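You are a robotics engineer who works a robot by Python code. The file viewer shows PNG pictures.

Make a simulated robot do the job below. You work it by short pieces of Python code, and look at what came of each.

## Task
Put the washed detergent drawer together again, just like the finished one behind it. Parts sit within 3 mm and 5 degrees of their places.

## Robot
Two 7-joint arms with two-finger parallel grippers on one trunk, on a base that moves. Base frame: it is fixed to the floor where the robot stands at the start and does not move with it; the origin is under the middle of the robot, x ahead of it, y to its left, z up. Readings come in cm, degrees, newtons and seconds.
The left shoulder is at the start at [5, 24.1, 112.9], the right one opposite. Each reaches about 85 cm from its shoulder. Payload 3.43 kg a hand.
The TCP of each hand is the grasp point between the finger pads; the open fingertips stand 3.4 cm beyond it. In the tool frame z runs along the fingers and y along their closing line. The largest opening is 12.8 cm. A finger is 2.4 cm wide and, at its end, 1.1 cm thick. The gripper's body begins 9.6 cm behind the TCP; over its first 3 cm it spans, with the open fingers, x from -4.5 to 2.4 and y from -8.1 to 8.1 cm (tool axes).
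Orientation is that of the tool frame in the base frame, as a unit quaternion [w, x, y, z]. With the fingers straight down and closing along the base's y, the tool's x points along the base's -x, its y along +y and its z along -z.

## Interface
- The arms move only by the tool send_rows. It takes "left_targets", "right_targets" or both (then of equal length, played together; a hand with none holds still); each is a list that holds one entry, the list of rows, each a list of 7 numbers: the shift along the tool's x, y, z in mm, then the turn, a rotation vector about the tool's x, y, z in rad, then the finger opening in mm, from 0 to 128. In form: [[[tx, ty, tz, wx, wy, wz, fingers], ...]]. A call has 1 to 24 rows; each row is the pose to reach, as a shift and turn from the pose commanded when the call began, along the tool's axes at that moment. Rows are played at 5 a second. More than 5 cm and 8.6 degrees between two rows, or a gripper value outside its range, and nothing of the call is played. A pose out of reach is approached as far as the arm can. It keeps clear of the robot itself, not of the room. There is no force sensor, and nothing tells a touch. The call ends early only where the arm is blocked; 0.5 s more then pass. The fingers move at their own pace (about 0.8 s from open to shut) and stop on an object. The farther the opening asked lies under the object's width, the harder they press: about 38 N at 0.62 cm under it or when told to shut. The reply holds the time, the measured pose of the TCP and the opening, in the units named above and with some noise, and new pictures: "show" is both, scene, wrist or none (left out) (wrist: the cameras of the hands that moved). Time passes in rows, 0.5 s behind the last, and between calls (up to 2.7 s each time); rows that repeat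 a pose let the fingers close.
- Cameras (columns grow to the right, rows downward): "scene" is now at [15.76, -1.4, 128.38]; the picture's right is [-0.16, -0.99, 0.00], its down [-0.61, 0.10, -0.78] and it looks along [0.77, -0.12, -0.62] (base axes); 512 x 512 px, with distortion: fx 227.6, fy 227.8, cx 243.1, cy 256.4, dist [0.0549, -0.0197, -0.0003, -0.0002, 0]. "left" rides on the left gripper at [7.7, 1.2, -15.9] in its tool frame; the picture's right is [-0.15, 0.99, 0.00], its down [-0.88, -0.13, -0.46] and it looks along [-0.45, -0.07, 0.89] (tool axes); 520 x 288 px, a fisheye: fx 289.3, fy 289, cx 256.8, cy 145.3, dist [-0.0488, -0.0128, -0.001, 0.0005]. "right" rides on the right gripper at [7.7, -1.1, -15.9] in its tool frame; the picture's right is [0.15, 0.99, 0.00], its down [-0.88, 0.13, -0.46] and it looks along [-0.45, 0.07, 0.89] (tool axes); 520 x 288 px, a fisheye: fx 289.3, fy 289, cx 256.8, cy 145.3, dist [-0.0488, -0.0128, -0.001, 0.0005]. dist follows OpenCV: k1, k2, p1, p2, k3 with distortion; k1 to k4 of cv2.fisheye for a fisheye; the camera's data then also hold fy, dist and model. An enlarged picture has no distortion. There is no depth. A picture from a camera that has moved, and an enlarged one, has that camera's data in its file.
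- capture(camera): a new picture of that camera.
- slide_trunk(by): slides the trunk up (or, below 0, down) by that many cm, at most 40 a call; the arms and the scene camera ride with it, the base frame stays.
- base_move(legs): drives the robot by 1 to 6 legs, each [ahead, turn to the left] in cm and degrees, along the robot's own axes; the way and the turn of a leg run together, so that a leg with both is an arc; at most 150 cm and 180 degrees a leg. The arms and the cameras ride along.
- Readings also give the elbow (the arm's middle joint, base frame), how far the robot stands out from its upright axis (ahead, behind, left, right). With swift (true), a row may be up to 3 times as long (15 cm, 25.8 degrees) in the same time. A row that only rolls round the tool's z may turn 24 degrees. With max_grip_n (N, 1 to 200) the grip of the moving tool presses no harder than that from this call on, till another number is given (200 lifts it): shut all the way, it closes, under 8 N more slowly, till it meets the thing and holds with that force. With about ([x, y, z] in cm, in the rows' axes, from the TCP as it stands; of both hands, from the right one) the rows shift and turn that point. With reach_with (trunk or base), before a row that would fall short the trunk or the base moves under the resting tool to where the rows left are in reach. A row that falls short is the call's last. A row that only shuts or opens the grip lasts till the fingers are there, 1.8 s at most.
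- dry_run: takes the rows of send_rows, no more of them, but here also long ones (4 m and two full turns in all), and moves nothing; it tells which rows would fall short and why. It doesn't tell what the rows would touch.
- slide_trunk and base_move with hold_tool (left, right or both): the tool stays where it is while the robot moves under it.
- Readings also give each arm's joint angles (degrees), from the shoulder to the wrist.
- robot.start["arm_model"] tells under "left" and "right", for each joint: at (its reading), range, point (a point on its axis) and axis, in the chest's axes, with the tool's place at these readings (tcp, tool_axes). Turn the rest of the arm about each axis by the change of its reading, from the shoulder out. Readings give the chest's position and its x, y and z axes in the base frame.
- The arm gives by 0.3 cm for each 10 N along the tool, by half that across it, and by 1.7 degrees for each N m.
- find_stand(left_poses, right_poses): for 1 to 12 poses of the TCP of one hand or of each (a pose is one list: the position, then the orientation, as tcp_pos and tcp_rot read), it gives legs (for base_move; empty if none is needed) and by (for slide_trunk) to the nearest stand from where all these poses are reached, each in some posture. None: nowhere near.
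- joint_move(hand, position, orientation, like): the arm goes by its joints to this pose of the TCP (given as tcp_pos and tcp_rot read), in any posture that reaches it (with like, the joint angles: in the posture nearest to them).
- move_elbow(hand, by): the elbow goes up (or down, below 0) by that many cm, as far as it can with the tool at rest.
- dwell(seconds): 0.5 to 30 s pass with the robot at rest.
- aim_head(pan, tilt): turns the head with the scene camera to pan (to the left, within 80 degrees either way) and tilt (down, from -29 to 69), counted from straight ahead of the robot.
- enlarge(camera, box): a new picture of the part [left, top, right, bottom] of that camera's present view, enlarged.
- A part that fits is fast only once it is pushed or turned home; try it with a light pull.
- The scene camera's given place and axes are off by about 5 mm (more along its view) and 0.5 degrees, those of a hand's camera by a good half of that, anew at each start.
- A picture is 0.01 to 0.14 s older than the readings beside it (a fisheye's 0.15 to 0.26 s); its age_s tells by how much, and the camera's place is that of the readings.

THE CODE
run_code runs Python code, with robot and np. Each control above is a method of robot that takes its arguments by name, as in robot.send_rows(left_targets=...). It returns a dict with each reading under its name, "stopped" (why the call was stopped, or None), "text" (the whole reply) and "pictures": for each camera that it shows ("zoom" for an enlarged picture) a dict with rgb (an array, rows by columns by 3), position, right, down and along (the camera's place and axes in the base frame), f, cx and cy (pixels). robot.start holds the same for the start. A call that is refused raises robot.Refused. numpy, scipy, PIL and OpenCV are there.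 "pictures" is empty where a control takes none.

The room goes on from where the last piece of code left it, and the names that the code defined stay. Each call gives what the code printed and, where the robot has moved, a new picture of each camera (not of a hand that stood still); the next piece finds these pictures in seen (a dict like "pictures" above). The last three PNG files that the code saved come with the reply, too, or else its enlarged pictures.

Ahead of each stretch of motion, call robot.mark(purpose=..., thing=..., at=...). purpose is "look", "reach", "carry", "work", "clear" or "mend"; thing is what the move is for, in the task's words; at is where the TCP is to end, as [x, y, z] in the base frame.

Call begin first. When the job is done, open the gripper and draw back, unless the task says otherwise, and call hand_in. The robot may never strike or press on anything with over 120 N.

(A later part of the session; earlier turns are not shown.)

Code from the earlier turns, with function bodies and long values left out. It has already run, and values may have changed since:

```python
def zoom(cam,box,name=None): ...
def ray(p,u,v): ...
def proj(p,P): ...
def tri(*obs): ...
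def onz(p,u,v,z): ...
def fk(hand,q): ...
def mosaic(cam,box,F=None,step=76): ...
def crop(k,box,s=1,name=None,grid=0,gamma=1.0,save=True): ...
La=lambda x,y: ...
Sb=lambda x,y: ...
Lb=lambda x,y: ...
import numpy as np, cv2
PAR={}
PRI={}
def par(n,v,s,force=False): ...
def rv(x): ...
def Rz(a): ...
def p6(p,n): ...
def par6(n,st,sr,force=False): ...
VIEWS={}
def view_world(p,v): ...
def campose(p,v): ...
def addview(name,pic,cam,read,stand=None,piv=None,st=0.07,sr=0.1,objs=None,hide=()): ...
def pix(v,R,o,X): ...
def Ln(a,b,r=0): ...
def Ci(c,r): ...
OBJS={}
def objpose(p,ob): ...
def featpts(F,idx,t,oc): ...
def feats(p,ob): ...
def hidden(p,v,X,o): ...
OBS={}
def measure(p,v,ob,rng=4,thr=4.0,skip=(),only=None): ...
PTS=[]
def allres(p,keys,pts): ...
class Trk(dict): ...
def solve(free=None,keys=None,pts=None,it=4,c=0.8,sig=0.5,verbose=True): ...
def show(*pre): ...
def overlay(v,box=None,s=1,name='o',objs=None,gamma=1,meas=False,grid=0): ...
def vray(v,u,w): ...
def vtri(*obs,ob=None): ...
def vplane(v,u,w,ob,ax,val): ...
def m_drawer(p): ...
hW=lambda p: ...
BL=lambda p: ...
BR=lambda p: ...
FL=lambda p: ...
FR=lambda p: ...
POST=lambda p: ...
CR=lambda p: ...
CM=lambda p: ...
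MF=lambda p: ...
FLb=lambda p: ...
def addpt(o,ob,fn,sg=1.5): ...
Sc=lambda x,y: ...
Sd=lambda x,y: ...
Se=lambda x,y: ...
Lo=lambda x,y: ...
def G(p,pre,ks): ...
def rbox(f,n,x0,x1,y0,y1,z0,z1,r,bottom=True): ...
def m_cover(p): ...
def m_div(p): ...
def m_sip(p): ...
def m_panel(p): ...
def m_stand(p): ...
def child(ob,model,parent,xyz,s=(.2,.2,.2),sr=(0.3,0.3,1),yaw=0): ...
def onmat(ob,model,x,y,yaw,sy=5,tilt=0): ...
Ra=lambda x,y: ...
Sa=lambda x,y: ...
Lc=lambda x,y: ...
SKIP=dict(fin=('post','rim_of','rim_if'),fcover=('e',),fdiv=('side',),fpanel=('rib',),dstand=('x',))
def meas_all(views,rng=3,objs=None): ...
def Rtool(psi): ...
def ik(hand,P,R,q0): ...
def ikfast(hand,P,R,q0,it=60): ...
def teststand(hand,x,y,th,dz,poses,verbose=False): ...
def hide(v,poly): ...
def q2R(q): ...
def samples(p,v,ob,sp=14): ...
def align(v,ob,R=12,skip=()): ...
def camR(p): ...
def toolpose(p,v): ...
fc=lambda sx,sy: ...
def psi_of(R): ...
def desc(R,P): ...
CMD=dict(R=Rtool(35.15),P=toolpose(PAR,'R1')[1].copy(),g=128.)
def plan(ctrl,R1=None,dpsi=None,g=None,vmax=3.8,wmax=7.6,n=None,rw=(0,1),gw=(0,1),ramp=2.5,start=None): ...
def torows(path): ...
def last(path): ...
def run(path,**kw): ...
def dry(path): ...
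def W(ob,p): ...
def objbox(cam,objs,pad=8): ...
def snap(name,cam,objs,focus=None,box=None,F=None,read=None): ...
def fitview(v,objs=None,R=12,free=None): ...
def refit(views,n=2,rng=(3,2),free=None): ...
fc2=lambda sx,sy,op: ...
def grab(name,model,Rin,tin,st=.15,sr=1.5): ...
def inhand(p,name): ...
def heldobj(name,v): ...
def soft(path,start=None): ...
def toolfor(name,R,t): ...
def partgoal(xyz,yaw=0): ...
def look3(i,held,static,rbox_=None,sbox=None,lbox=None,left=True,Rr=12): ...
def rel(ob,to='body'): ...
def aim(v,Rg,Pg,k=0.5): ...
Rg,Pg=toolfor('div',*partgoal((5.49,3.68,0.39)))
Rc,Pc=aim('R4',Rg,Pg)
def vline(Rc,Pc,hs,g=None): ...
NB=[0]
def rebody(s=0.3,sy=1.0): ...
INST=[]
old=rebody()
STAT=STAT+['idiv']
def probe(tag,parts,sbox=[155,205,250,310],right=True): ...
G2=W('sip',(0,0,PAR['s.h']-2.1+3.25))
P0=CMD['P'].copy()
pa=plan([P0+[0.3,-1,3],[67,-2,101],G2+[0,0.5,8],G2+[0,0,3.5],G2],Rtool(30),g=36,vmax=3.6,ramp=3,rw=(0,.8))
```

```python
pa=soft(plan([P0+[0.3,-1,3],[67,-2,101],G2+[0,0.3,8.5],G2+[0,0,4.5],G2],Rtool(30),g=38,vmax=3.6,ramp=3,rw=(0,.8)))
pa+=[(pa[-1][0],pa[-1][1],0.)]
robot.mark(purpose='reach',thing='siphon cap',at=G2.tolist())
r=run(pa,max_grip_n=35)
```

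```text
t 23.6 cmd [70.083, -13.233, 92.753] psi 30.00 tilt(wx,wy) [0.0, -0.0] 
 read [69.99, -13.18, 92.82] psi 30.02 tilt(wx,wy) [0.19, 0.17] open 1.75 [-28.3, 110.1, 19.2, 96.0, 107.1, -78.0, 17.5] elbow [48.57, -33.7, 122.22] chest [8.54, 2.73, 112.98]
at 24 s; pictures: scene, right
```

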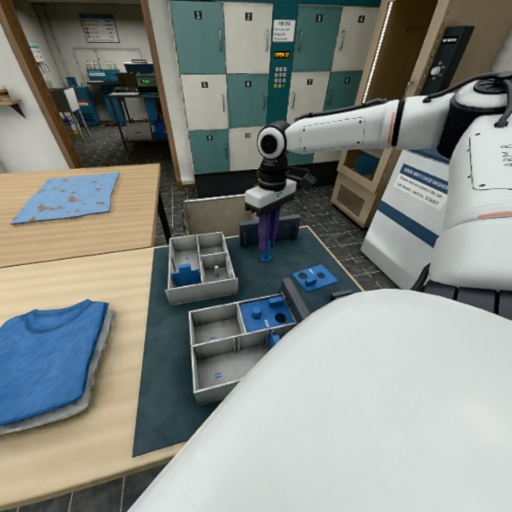

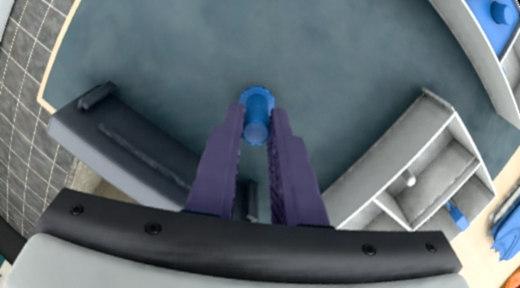

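```python
old=rebody(.1,.3)
grab('sip','sip',Rtool(0).T,(0,0,7.35),st=.2,sr=(1.5,1.5,0))
STAT=[o for o in STAT if o!='sip']
snap('R6','right',STAT,box=[40,60,500,225],F=1100.);ho=heldobj('sip','R6');VIEWS['R6']['objs'].append(ho)
snap('S6','scene',STAT+[ho],box=[155,205,345,310]);snap('L6','left',STAT+[ho],box=[0,40,80,190])
for v in ('R6','S6'): fitview(v,['body',ho],R=8)
fitview('L6',['body'],R=5)
refit(['R6','S6','L6'])
show('n_R6','h_sip','m_right','zm','panel');print('tool',desc(*toolpose(PAR,'R6')));print('cmd',desc(CMD['R'],CMD['P']))
rel('idiv');rel('body',old);R,t=objpose(PAR,ho);print(t,R[:,2].round(4),W('sip',(0,0,0)))
overlay('R6',objs=[ho],s=3,name='a',meas=True);overlay('S6',objs=[ho,'body','idiv'],s=2,name='b')
```

```text
R6 [40, 60, 500, 225] (1385, 2659, 3)
S6 [155, 205, 345, 310] (752, 1200, 3)
L6 [0, 40, 80, 190] (894, 634, 3)
body [6.0, 3.0, 0.55] 218; hsip@R6 [3.0, 2.0, 0.51] 89; 
body [0.0, 0.0, 0.66] 331; hsip@R6 [0.0, 0.0, 0.55] 37; 
body [0.0, 1.0, 0.57] 143; 
R6/body:216:0.29 R6/hsip@R6:71:0.76 S6/body:307:0.18 S6/hsip@R6:36:0.18 L6/body:143:0.22 R6/fin:33:0.53 R6/panel:136:0.43 R6/idiv:26:0.59 S6/fin:85:0.08 S6/fcover:29:0.25 S6/fsip:22:0.35 S6/fpanel:29:0.17 S6/cover:105:0.08 S6/panel:98:0.23 S6/idiv:46:0.24 L6/fin:39:0.16 L6/fcover:3:0.33 L6/panel:11:0.35 L6/idiv:35:0.16 L6/hsip@R6:11:0.24
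zm=85.412(0.075)  m_right.x=0.081(0.032)  m_right.y=0.022(0.042)  m_right.z=0.191(0.066)  m_right.a=0.254(0.035)  m_right.b=-0.219(0.040)  m_right.c=-0.159(0.047)  panel.x=77.075(0.041)  panel.y=-16.667(0.037)  panel.yaw=-180.077(0.054)  panel.tilt=0.000(0.000)  h_sip.x=0.015(0.032)  h_sip.y=0.019(0.030)  h_sip.z=-0.084(0.072)  h_sip.a=-0.234(0.092)  h_sip.b=-0.215(0.125)  h_sip.c=0.000(0.000)  n_R6.x=-0.006(0.030)  n_R6.y=-0.007(0.029)  n_R6.z=-0.058(0.023)  n_R6.a=-0.106(0.036)  n_R6.b=0.044(0.041)  n_R6.c=-0.072(0.033)
tool [70.113, -13.283, 92.712] psi 29.93 tilt(wx,wy) [0.22, 0.11]
cmd [70.083, -13.233, 92.753] psi 30.00 tilt(wx,wy) [0.0, -0.0]
idiv in body [5.53, 3.633, 0.395] rot [-0.0, -0.07, 0.11]
body in body1 [-0.003, 0.02, 0.0] rot [0.0, 0.0, -0.05]
[ 70.09 -13.21  85.45] [ 0.   -0.01  1.  ] [ 70.09 -13.23  85.41]
a box 1076 449 1273 734 s 3
b box 65 186 756 599 s 2
at 24 s; pictures: a.png, b.png
```

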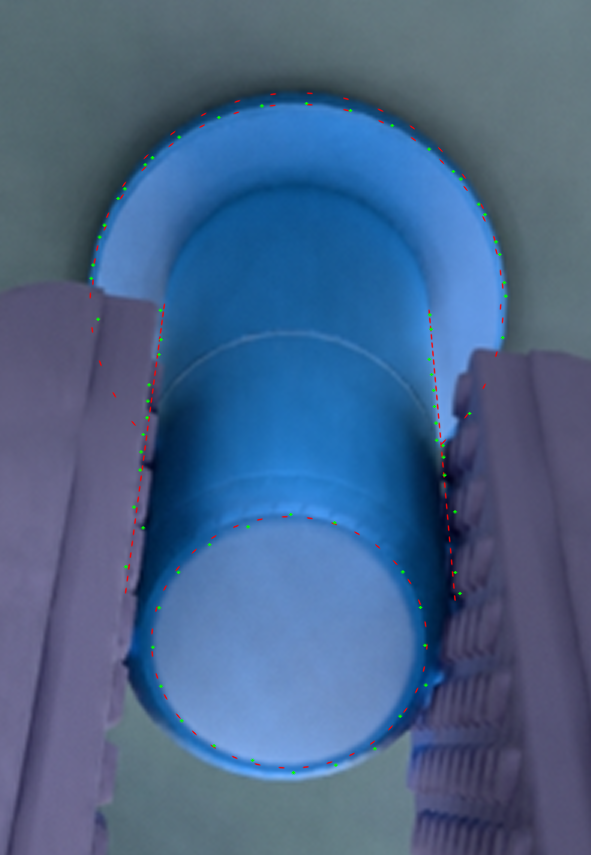

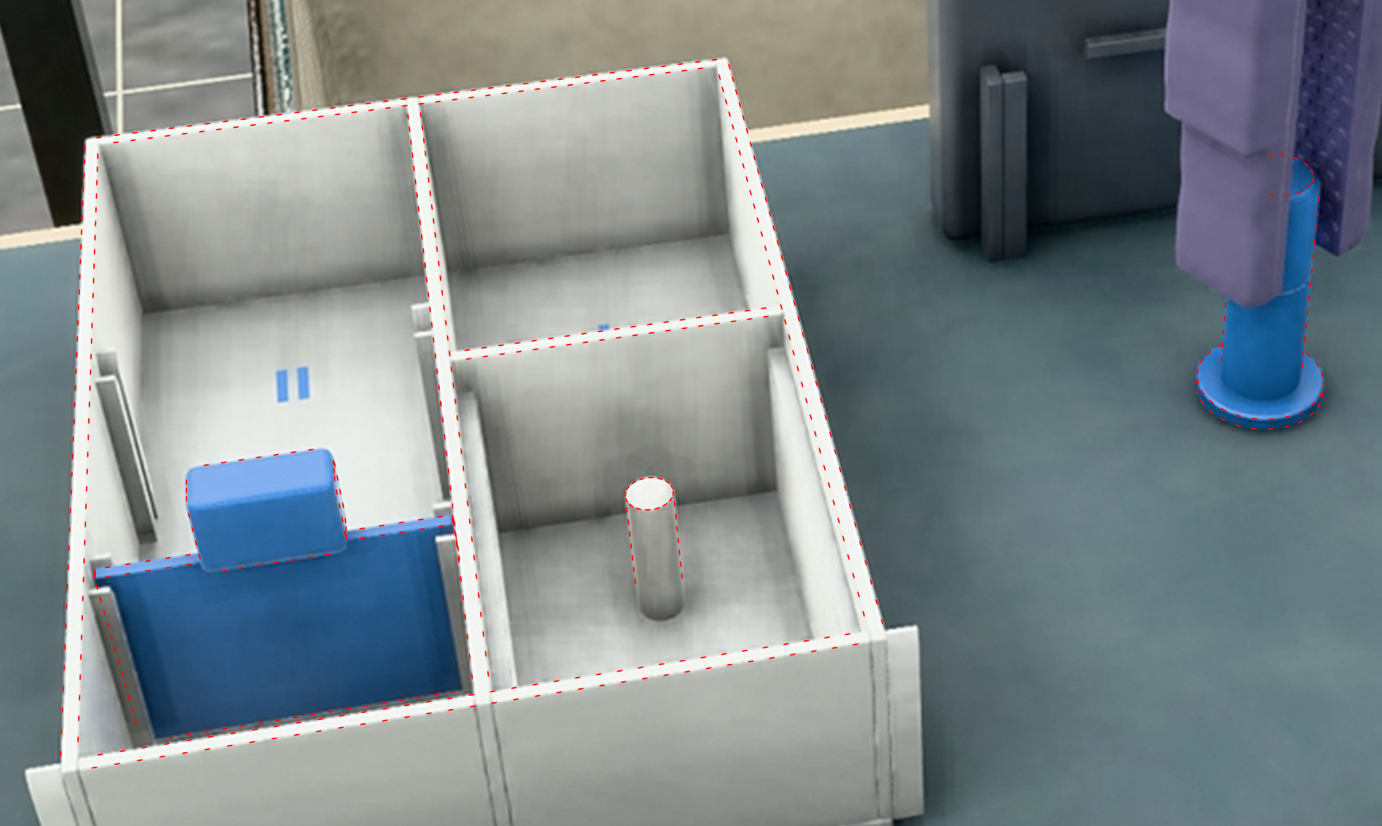

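```python
measure(PAR,'R6',ho,rng=2,skip=('sil',));solve(it=2,verbose=False);show('h_sip','fsip','d.up','d.vp','d.hp')
def sipgoal(w,psi):
    Ri,ti=inhand(PAR,'sip');R0=Rtool(psi);ax=R0@Ri[:,2];Rt=rv(np.cross(ax,[0,0,1]))@R0
    return Rt,W('body',(PAR['d.up'],PAR['d.vp'],w))-Rt@ti
Rg,Pg=sipgoal(0.36,-10);print(desc(Rg,Pg))
P0=CMD['P'].copy();pre=Pg+[0,0,3.8]
pa=soft(plan([P0+[0,0,4],P0+[-.3,1,8.5],[68,-5.7,101.7],pre+[0.2,-.8,4.8],pre+[0,0,2.5],pre],Rg,vmax=3.4,ramp=3,rw=(0.1,.85)))
pa+=[pa[-1]]
for p_ in pa: print(p_[0],round(psi_of(p_[1])))
robot.mark(purpose='carry',thing='siphon cap',at=Pg.tolist())
r=run(pa)
```

```text
d.up=6.995(0.007)  d.vp=-3.797(0.005)  d.hp=3.621(0.009)  fsip.x=6.982(0.008)  fsip.y=-3.793(0.006)  fsip.z=0.374(0.015)  fsip.a=0.000(0.000)  fsip.b=0.000(0.000)  fsip.c=0.000(0.000)  h_sip.x=0.019(0.032)  h_sip.y=0.020(0.030)  h_sip.z=-0.086(0.072)  h_sip.a=-0.278(0.098)  h_sip.b=-0.222(0.124)  h_sip.c=0.000(0.000)
[65.874, 1.592, 93.036] psi -10.00 tilt(wx,wy) [-0.24, 0.27]
[ 70.08 -13.23  93.49] 30
[ 70.05 -13.13  95.47] 29
[ 69.91 -12.65  98.12] 24
[ 69.49 -11.14 100.41] 18
[ 68.79  -8.61 101.38] 12
[ 68.03  -5.9  101.61] 6
[ 67.25  -3.19 101.62] 0
[ 66.47  -0.51 101.24] -6
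[65.95  1.3  99.48] -10
[65.88  1.58 97.54] -10
[65.87  1.59 97.05] -10
[65.87  1.59 96.86] -10
[65.87  1.59 96.84] -10
[65.87  1.59 96.84] -10
t 26.6 cmd [65.874, 1.592, 96.836] psi -10.00 tilt(wx,wy) [-0.24, 0.27] 
 read [65.88, 1.59, 96.82] psi -10.21 tilt(wx,wy) [-0.43, 0.38] open 1.75 [-37.4, 135.7, 27.6, 97.3, 124.5, -69.9, 71.8] elbow [51.36, -22.46, 129.91] chest [8.54, 2.73, 112.98]
at 27 s; pictures: scene, right
```

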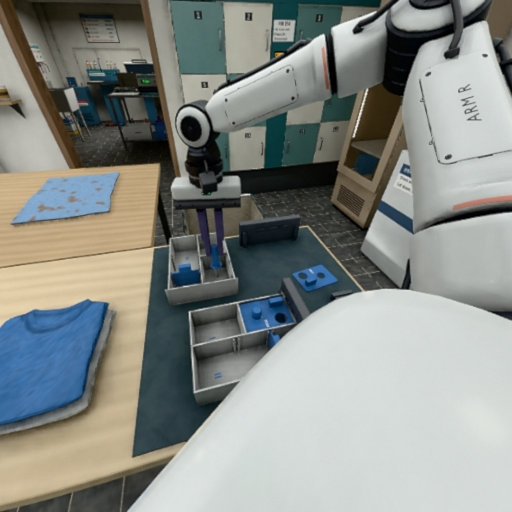

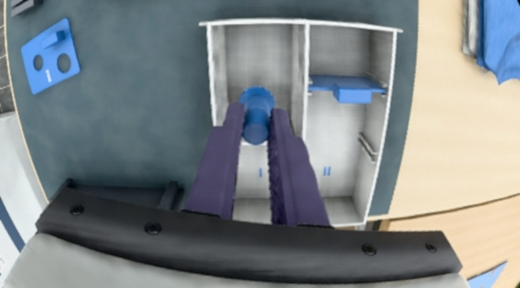

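```python
SKIP['hsip@R7']=('sil',)
vs,ho=look3(7,'sip',STAT,rbox_=[190,10,410,228])
print('post',PAR['d.up'],PAR['d.vp'],PAR['d.hp'])
R,t=objpose(PAR,ho);print('axis',R[:,2].round(4).tolist())
overlay('R7',objs=['body',ho],s=2,name='a',gamma=1.2);overlay('S7',[250,250,560,560],4,name='b');overlay('L7',objs=['body',ho],s=2.2,name='c',gamma=1.4)
```

```text
R7 [190, 10, 410, 228] (1100, 1076, 3)
S7 [155, 205, 250, 310] (686, 656, 3)
L7 [0, 40, 80, 190] (894, 634, 3)
body [-4.0, -1.0, 0.6] 218; hsip@R7 [0.0, 0.0, 0.52] 51; 
body [0.0, 0.0, 0.7] 284; hsip@R7 [-2.0, -2.0, 0.64] 34; 
body [0.0, 1.0, 0.58] 123; hsip@R7 [0.0, 2.0, 0.61] 23; 
R7/body:218:0.23 R7/hsip@R7:50:0.52 S7/body:269:0.16 S7/hsip@R7:35:0.66 L7/body:123:0.13 L7/hsip@R7:23:0.29 R7/panel:3:0.39 R7/idiv:78:0.44 S7/fin:56:0.24 S7/fsip:5:0.27 S7/panel:47:0.22 S7/idiv:47:0.17 L7/fin:39:0.11 L7/fcover:3:0.24 L7/panel:4:0.14 L7/idiv:35:0.15
n_R7.x=-0.004(0.032)  n_R7.y=0.029(0.032)  n_R7.z=0.066(0.021)  n_R7.a=0.029(0.050)  n_R7.b=-0.112(0.052)  n_R7.c=-0.080(0.036)
tool [65.925, 1.484, 96.804] psi -10.27 tilt(wx,wy) [-0.35, 0.3]
cmd  [65.874, 1.592, 96.836] psi -10.00 tilt(wx,wy) [-0.24, 0.27]
h_sip.x=0.034(0.027)  h_sip.y=0.029(0.025)  h_sip.z=-0.107(0.072)  h_sip.a=-0.285(0.071)  h_sip.b=-0.308(0.095)  h_sip.c=0.000(0.000)
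hsip@R7 in body [7.046, -3.893, 4.16] rot [-0.12, -0.07, -9.49]
post 6.99449754922556 -3.796028353534133 3.6208725154746397
axis [-0.001, 0.0021, 1.0]
a box 76 127 970 1022 s 1.565
b box 250 250 560 560 s 4
c box 43 253 528 755 s 2.2
at 27 s; pictures: a.png, b.png, c.png
```

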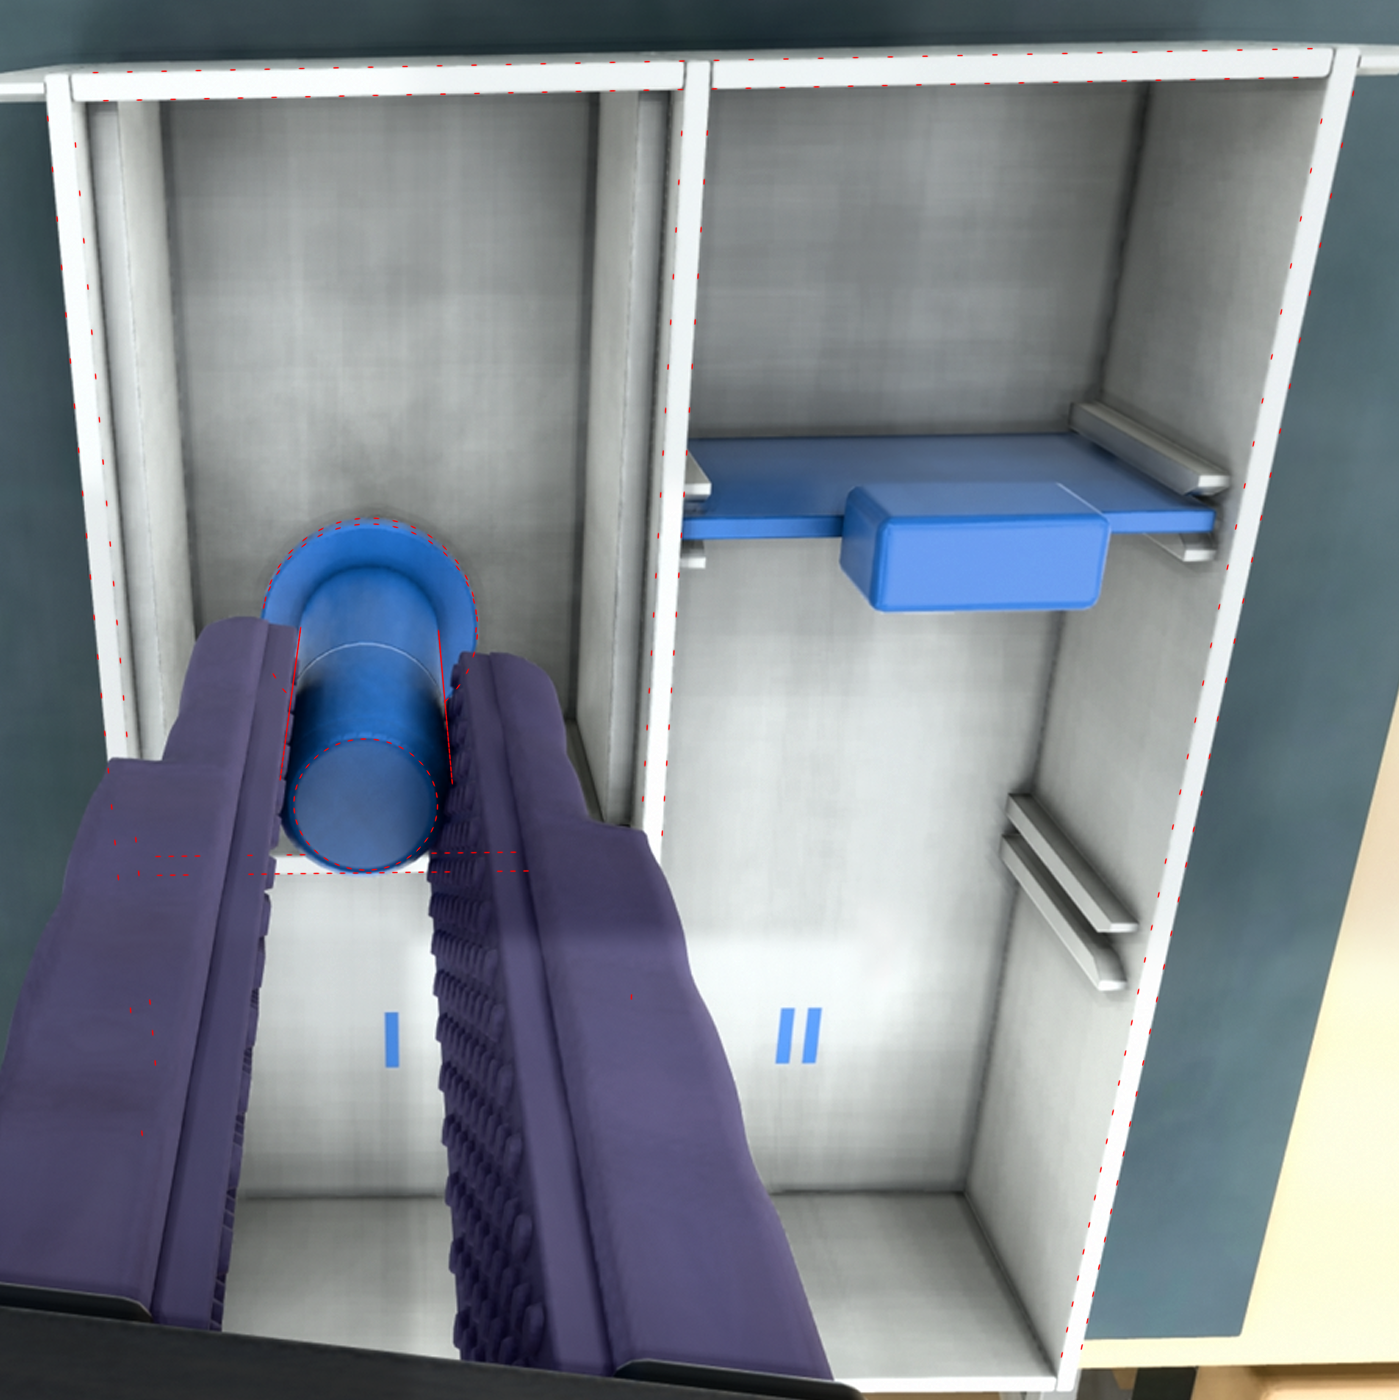

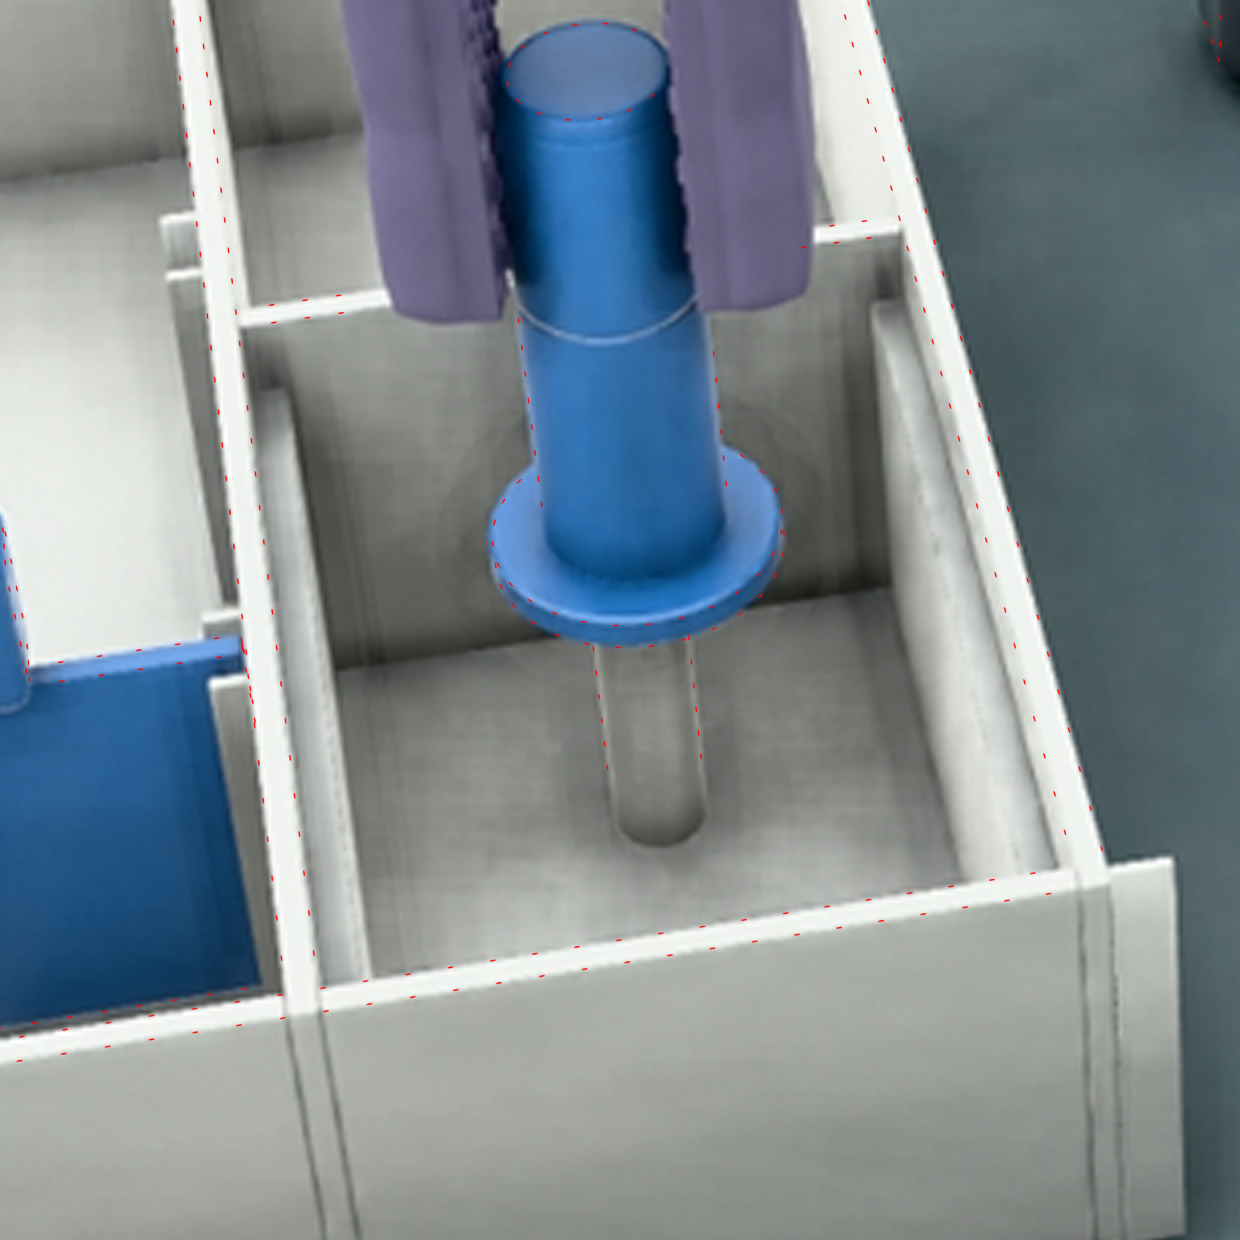

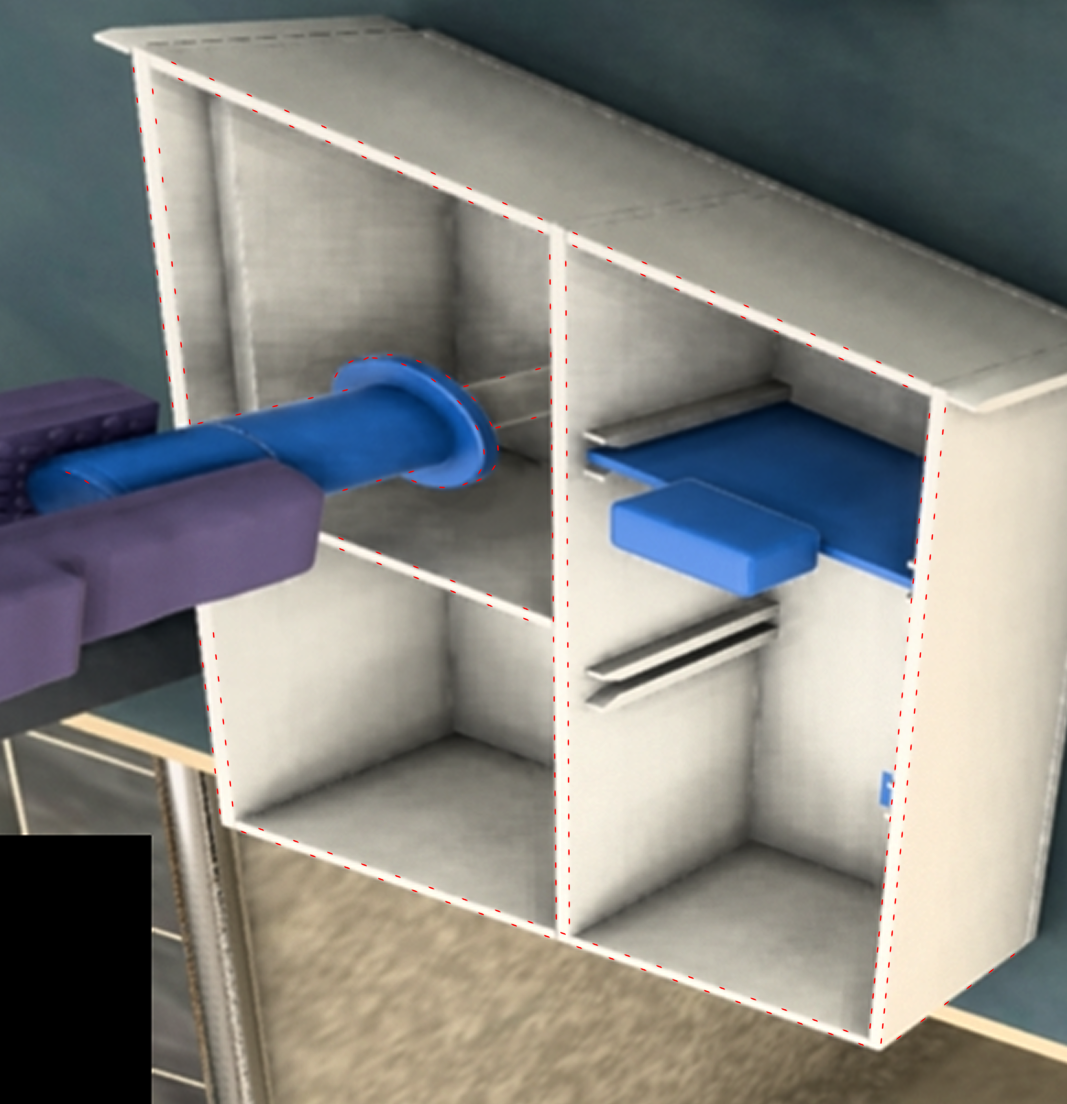

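```python
Rg,Pg=sipgoal(0.37,-10);Rc,Pc=aim('R7',Rg,Pg,0.65);print(desc(Rc,Pc))
robot.mark(purpose='work',thing='siphon cap',at=Pg.tolist())
r=run(vline(Rc,Pc,[3.65,3.4,3.05,2.6]))
lag=r['right_tcp_pos'][2]-CMD['P'][2];print('lag',lag)
if lag<0.3:
    r=run(vline(Rc,Pc,[2.0,1.3,0.65,0.15,-0.2,-0.4,-0.45,-0.45]))
```

```text
following error [0.051, -0.108, -0.033] [-0.11, 0.03, -0.27]
[65.849, 1.637, 93.035] psi -9.82 tilt(wx,wy) [-0.15, 0.33]
t 27.9 cmd [65.849, 1.637, 95.635] psi -9.82 tilt(wx,wy) [-0.15, 0.33] 
 read [65.84, 1.67, 95.6] psi -10.21 tilt(wx,wy) [-0.43, 0.38] open 1.75 [-38.7, 135.6, 27.2, 97.8, 123.7, -68.1, 72.2] elbow [51.38, -22.3, 129.66] chest [8.53, 2.73, 112.98]
lag -0.03479186765373754
t 29.5 cmd [65.849, 1.637, 92.585] psi -9.82 tilt(wx,wy) [-0.15, 0.33] 
 read [65.82, 1.59, 93.13] psi -10.10 tilt(wx,wy) [-0.33, 0.14] open 1.73 [-41.7, 135.7, 26.6, 98.5, 122.0, -64.6, 73.1] elbow [52.46, -21.81, 128.73] chest [8.3, 2.63, 112.95]
at 30 s; pictures: scene, right
```

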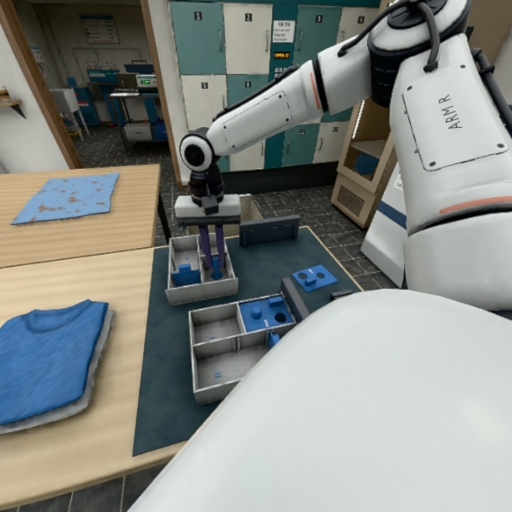

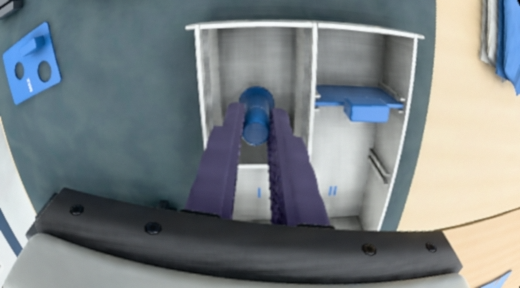

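```python
old=rebody()
child('isip','sip','body',(6.995,-3.797,0.4),s=(.1,.1,.3),sr=(1,1,0));INST.append('isip');STAT=STAT+['isip']
SKIP['isip']=('sil',)
vs,_=look3(8,None,STAT,rbox_=[175,10,435,228])
rel('isip');rel('fsip','fin');rel('body',old)
print('in hand now',(W('isip',(0,0,0))-toolpose(PAR,'R8')[1])@toolpose(PAR,'R8')[0],'before',inhand(PAR,'sip')[1])
overlay('R8',objs=['isip'],s=3,name='a',gamma=.8,meas=True);overlay('S8',[250,250,560,560],4,name='b');overlay('L8',objs=['body'],s=2.2,name='c',gamma=1.4)
```

```text
R8 [175, 10, 435, 228] (1159, 1340, 3)
S8 [155, 205, 250, 310] (686, 656, 3)
L8 [0, 40, 80, 190] (894, 634, 3)
body [-3.0, -1.0, 0.63] 212; 
body [0.0, 0.0, 0.73] 280; 
body [1.0, -6.0, 0.55] 108; 
R8/body:208:0.27 S8/body:268:0.15 L8/body:106:0.23 R8/panel:1:1.63 R8/idiv:87:0.42 R8/isip:46:0.41 S8/fin:56:0.14 S8/fsip:6:0.39 S8/panel:49:0.30 S8/idiv:53:0.25 S8/isip:32:0.19 L8/fin:39:0.23 L8/fcover:4:0.11 L8/panel:4:0.16 L8/idiv:35:0.27 L8/isip:4:0.29
n_R8.x=0.012(0.028)  n_R8.y=0.023(0.027)  n_R8.z=0.007(0.020)  n_R8.a=0.037(0.047)  n_R8.b=-0.052(0.048)  n_R8.c=-0.093(0.042)
tool [65.871, 1.58, 93.102] psi -10.19 tilt(wx,wy) [-0.31, 0.22]
cmd  [65.849, 1.637, 92.585] psi -9.82 tilt(wx,wy) [-0.15, 0.33]
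isip in body [7.002, -3.796, 0.43] rot [-0.02, -0.36, 0.0]
fsip in fin [6.982, -3.792, 0.367] rot [0.0, 0.0, 0.0]
body in body2 [0.014, -0.011, 0.0] rot [0.0, 0.0, -0.0]
in hand now [-0.01  0.05  7.27] before [-0.    0.07  7.24]
a box 297 468 494 751 s 3
b box 250 250 560 560 s 4
c box 76 256 529 755 s 2.2
at 30 s; pictures: a.png, b.png, c.png
```

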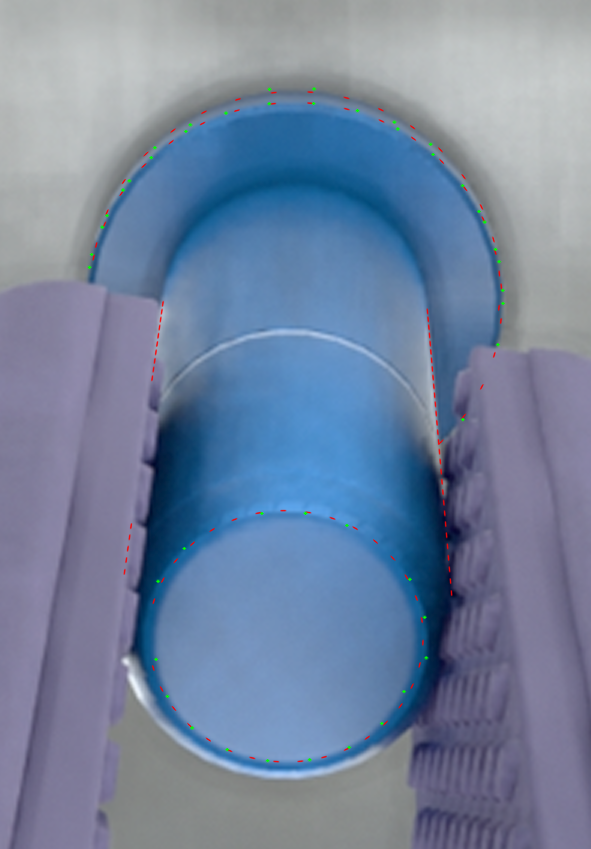

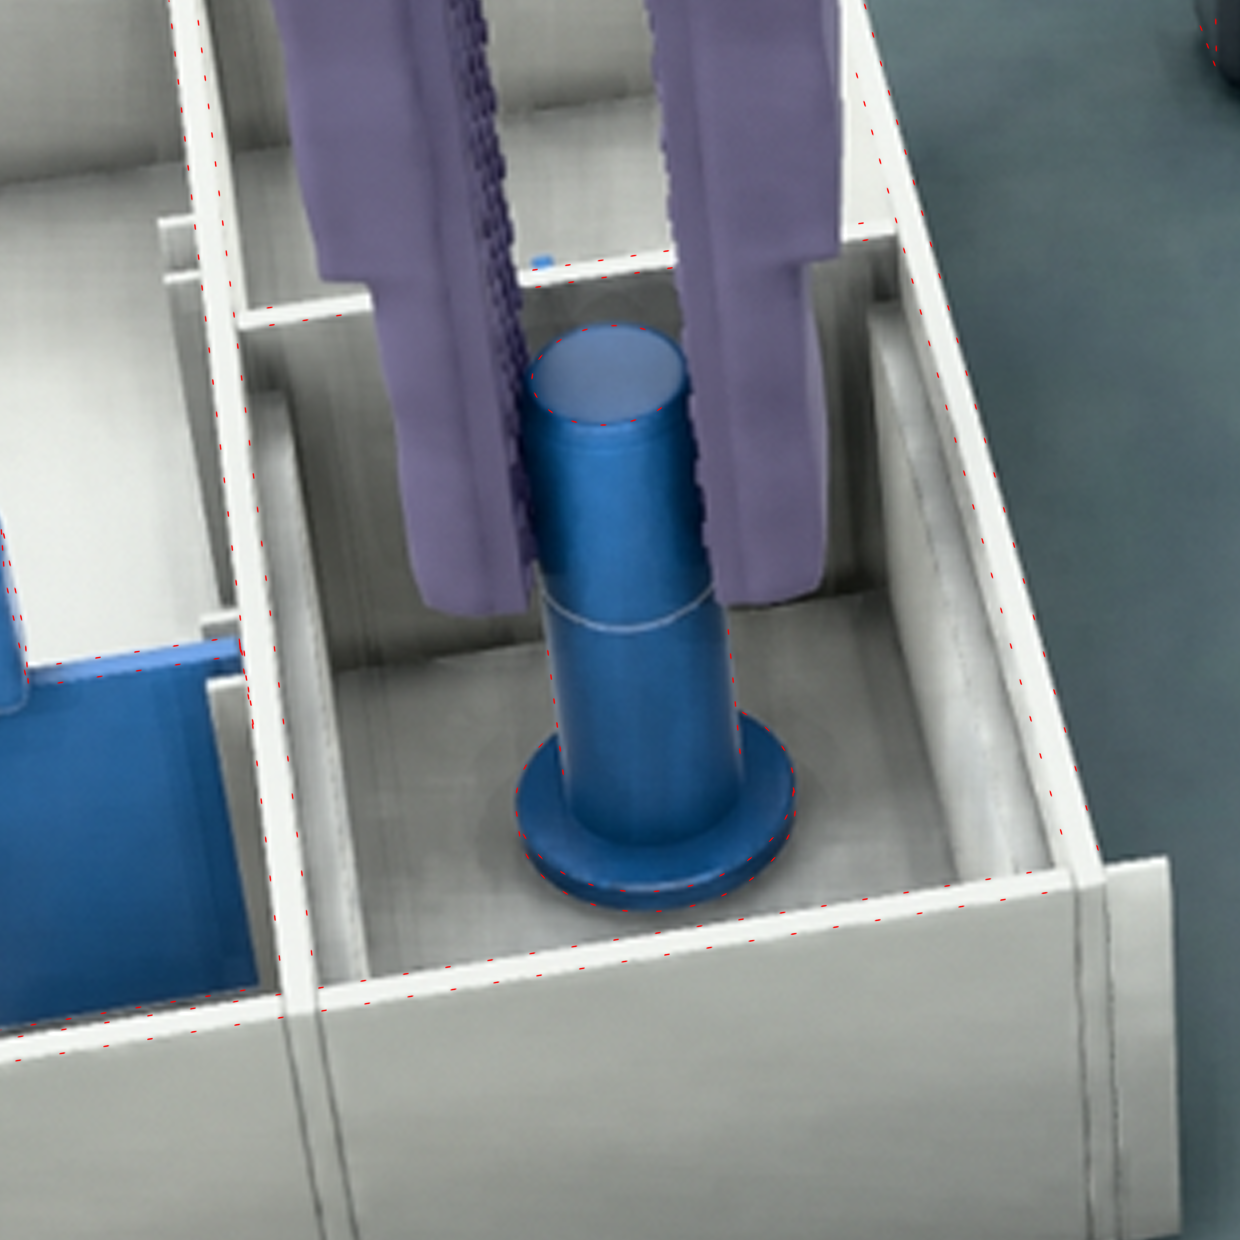

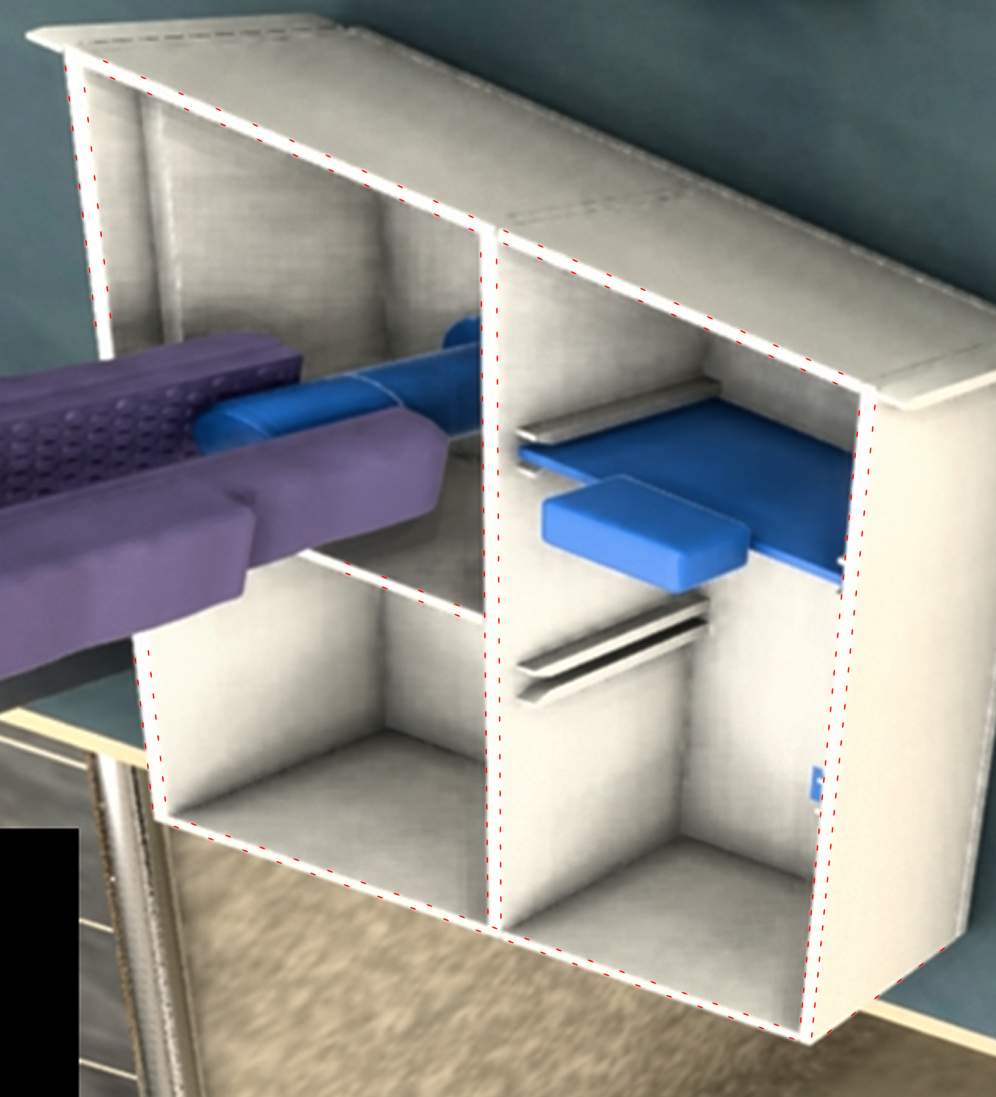

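```python
robot.mark(purpose='work',thing='siphon cap',at=(Pc+[0,0,.3]).tolist())
r=run(vline(Rc,Pc,[0.05,0.3,0.3,0.3]))
probe('8p',['isip','idiv'])
```

```text
t 30.7 cmd [65.849, 1.637, 93.335] psi -9.82 tilt(wx,wy) [-0.15, 0.33] 
 read [65.81, 1.64, 93.18] psi -10.10 tilt(wx,wy) [-0.2, 0.36] open 1.73 [-41.2, 135.3, 26.5, 98.7, 122.1, -64.8, 72.8] elbow [52.22, -22.06, 129.07] chest [8.53, 2.69, 112.98]
S8p [155, 205, 250, 310] (686, 656, 3)
L8p [0, 40, 80, 190] (894, 634, 3)
R8p [189, 16, 424, 230] (1149, 1153, 3)
pb [2.0, -4.0, 0.68] 282; p_isip [2.0, -3.0, 0.62] 31; p_idiv [3.0, -3.0, 0.72] 54; 
pb [-3.0, -1.0, 0.49] 111; p_isip [-7.0, -2.0, 0.57] 8; p_idiv [-5.0, -2.0, 0.63] 35; 
pb [-4.0, 2.0, 0.4] 176; p_isip [-6.0, 4.0, 0.46] 52; p_idiv [-4.0, 1.0, 0.51] 86; 
S8p/pb:275:0.18 S8p/p_isip:32:0.37 S8p/p_idiv:54:0.39 S8p/fin:56:0.16 S8p/fsip:5:0.20 S8p/panel:48:0.19 L8p/pb:114:0.20 L8p/p_isip:5:0.35 L8p/p_idiv:34:0.18 L8p/fin:39:0.16 L8p/panel:4:0.40 R8p/pb:210:0.28 R8p/p_isip:48:0.50 R8p/p_idiv:87:0.53 L8p/fcover:3:0.06
pb.x=0.081(0.013)  pb.y=-0.170(0.010)  pb.z=0.103(0.015)  pb.a=-0.177(0.052)  pb.b=0.299(0.037)  pb.c=0.395(0.034)
p_isip in pb [7.046, -3.817, 0.381] rot [-0.29, -0.21, -0.0]
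p_idiv in pb [5.578, 3.639, 0.384] rot [-0.05, -0.45, -0.06]
tool [66.006, 1.455, 93.157] psi -10.17 tilt(wx,wy) [-0.21, 0.45]
a box 88 152 558 560 s 2.2
b box 66 255 528 755 s 2.2
c box 14 140 1074 1043 s 1
at 31 s; pictures: scene, a.png, b.png, c.png
```

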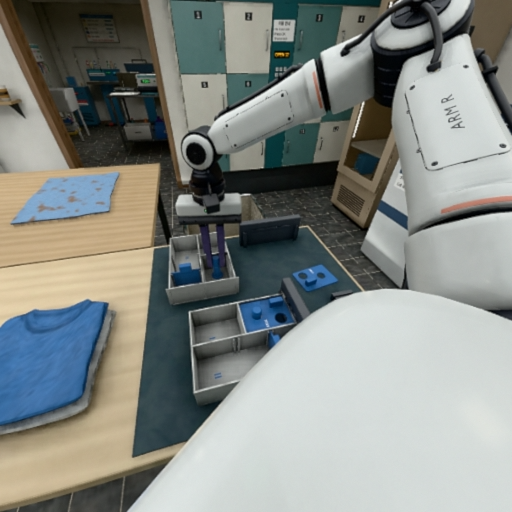

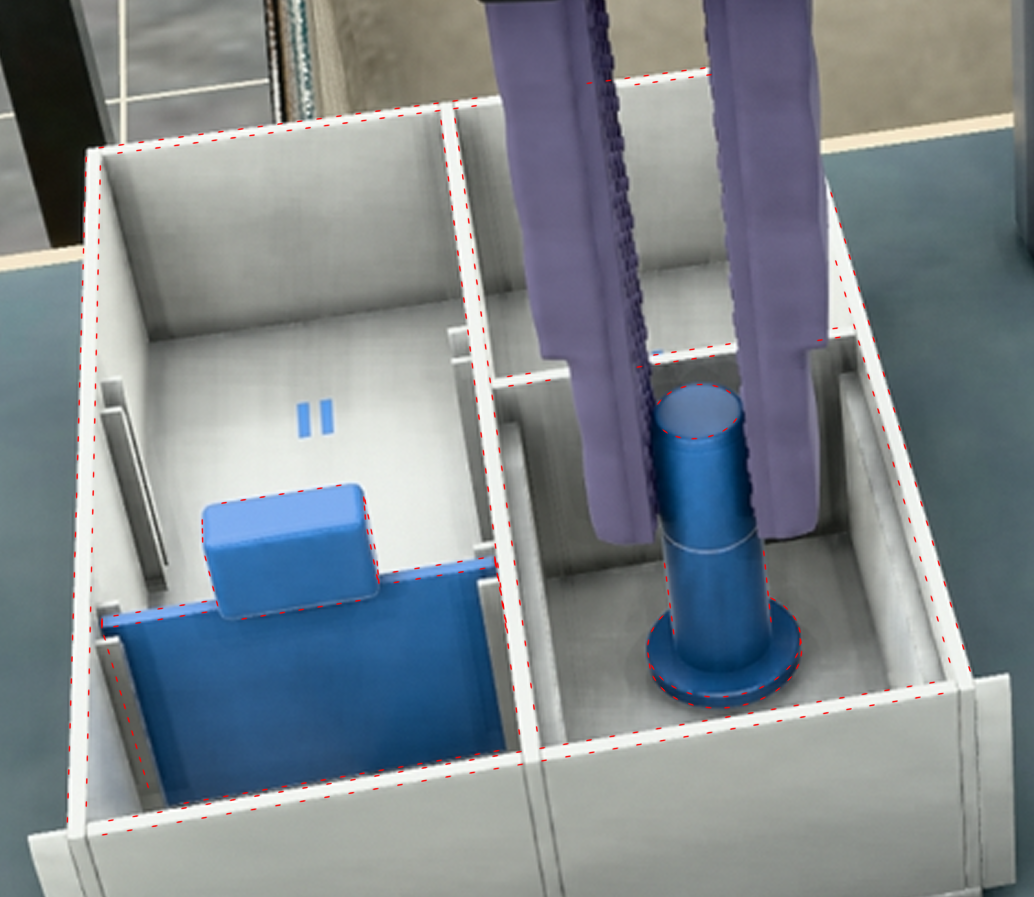

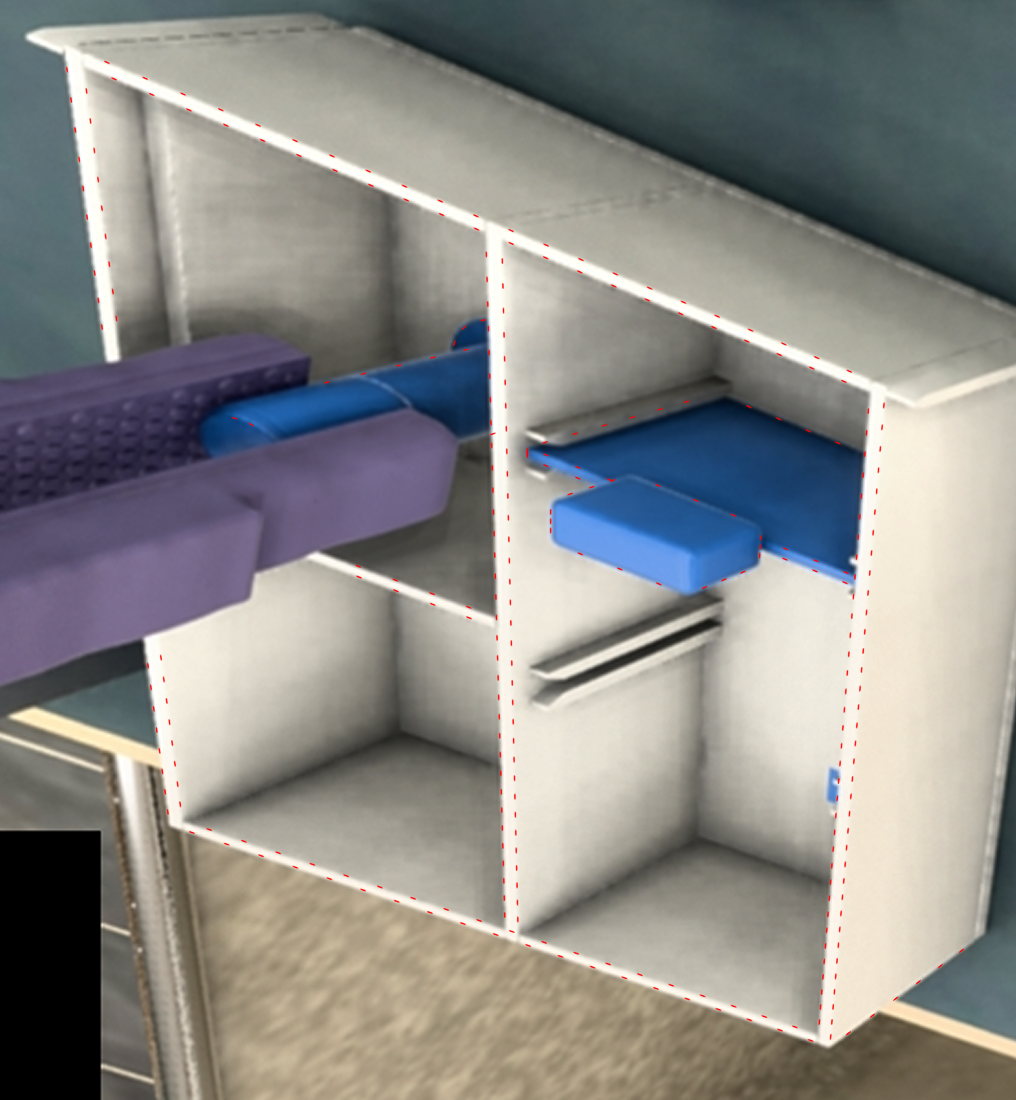

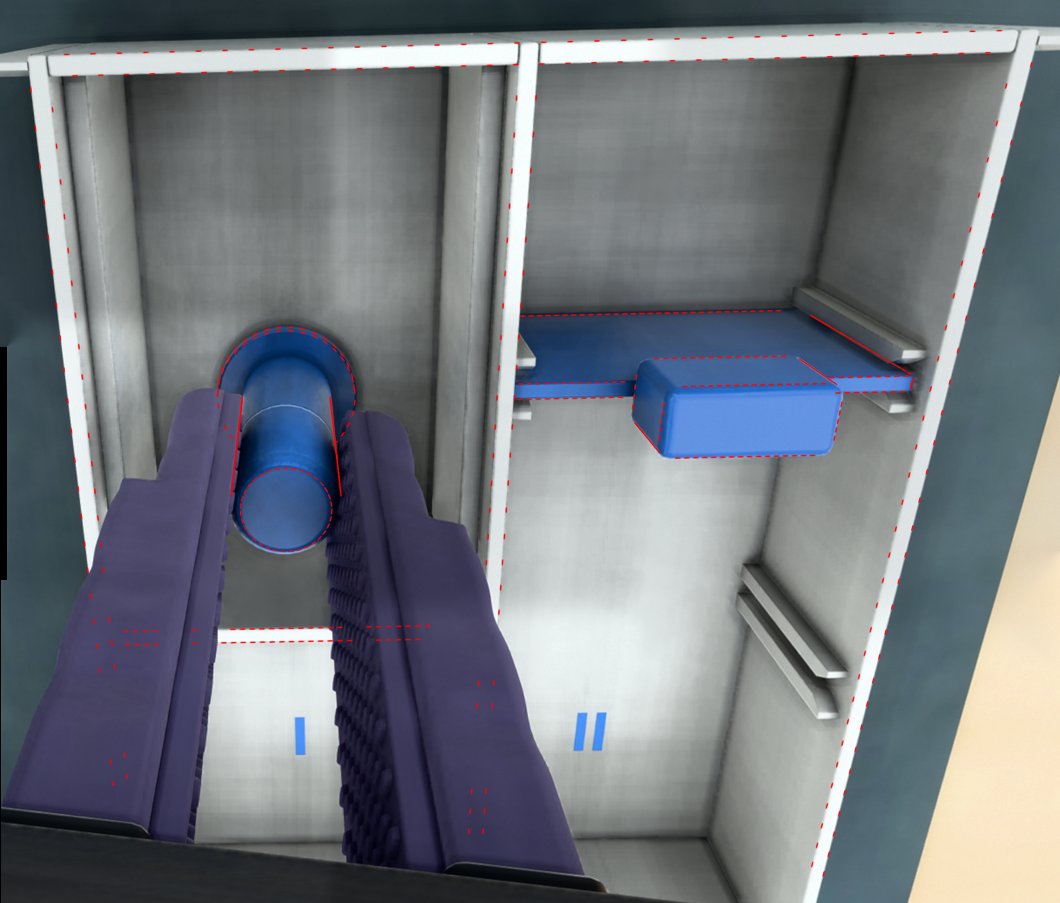

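```python
robot.mark(purpose='clear',thing='siphon cap',at=(Pc+[0,0,3.6]).tolist())
r=run(vline(Rc,Pc,[0.05,-0.05])+vline(Rc,Pc,[-0.05],g=28)+vline(Rc,Pc,[0.5,1.9,3.6],g=29))
show('c.','cover','fcover')
G3=W('cover',(PAR['c.tx'],PAR['c.ty'],PAR['c.t']+0.55+3.35));print(G3)
P0=CMD['P'].copy()
pa=soft(plan([P0+[-.5,-1.5,1.8],[62,-9,98.3],G3+[0.2,0.8,7],G3+[0,0,3.5],G3],Rtool(PAR['cover.yaw']),g=28,vmax=3.6,ramp=3,rw=(0,.85)))
for p_ in pa: print(p_[0],round(psi_of(p_[1])))
dry(pa)
```

```text
t 33.1 cmd [65.849, 1.637, 96.635] psi -9.82 tilt(wx,wy) [-0.15, 0.33] 
 read [65.72, 1.61, 96.71] psi -10.10 tilt(wx,wy) [0.0, 0.0] open 2.95 [-37.4, 135.3, 27.5, 98.0, 123.9, -69.2, 72.2] elbow [51.06, -22.5, 129.84] chest [8.51, 2.7, 112.98]
c.L=9.541(0.010)  c.W=6.877(0.007)  c.t=0.249(0.005)  c.hx=1.847(0.005)  c.hy=-0.130(0.005)  c.hr=1.065(0.003)  c.bx=-2.603(0.005)  c.by=1.596(0.005)  c.br=1.199(0.003)  c.tx=-2.647(0.005)  c.ty=-1.648(0.004)  c.tl=2.703(0.006)  c.tw=1.112(0.006)  c.th=2.023(0.010)  c.r=0.140(0.010)  fcover.x=5.156(0.008)  fcover.y=-3.667(0.007)  fcover.z=4.622(0.010)  fcover.a=-0.216(0.172)  fcover.b=0.105(0.114)  fcover.c=-0.011(0.097)  cover.x=59.582(0.028)  cover.y=-23.250(0.028)  cover.yaw=-80.231(0.061)  cover.tilt=0.000(0.000)
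[ 57.51 -20.92  89.55]
[65.66  1.08 97.13] -11
[65.15 -0.36 97.77] -16
[64.39 -2.46 98.13] -23
[63.57 -4.69 98.22] -29
[62.74 -6.91 98.15] -36
[61.91 -9.13 98.  ] -43
[ 61.08 -11.34  97.77] -49
[ 60.24 -13.54  97.46] -56
[ 59.42 -15.71  97.  ] -63
[ 58.62 -17.82  96.29] -70
[ 57.94 -19.66  95.03] -76
[ 57.57 -20.73  92.56] -80
[ 57.51 -20.91  90.35] -80
[ 57.51 -20.92  89.79] -80
[ 57.51 -20.92  89.58] -80
[ 57.51 -20.92  89.55] -80
every row is in reach
at 33 s; pictures: scene, right
```

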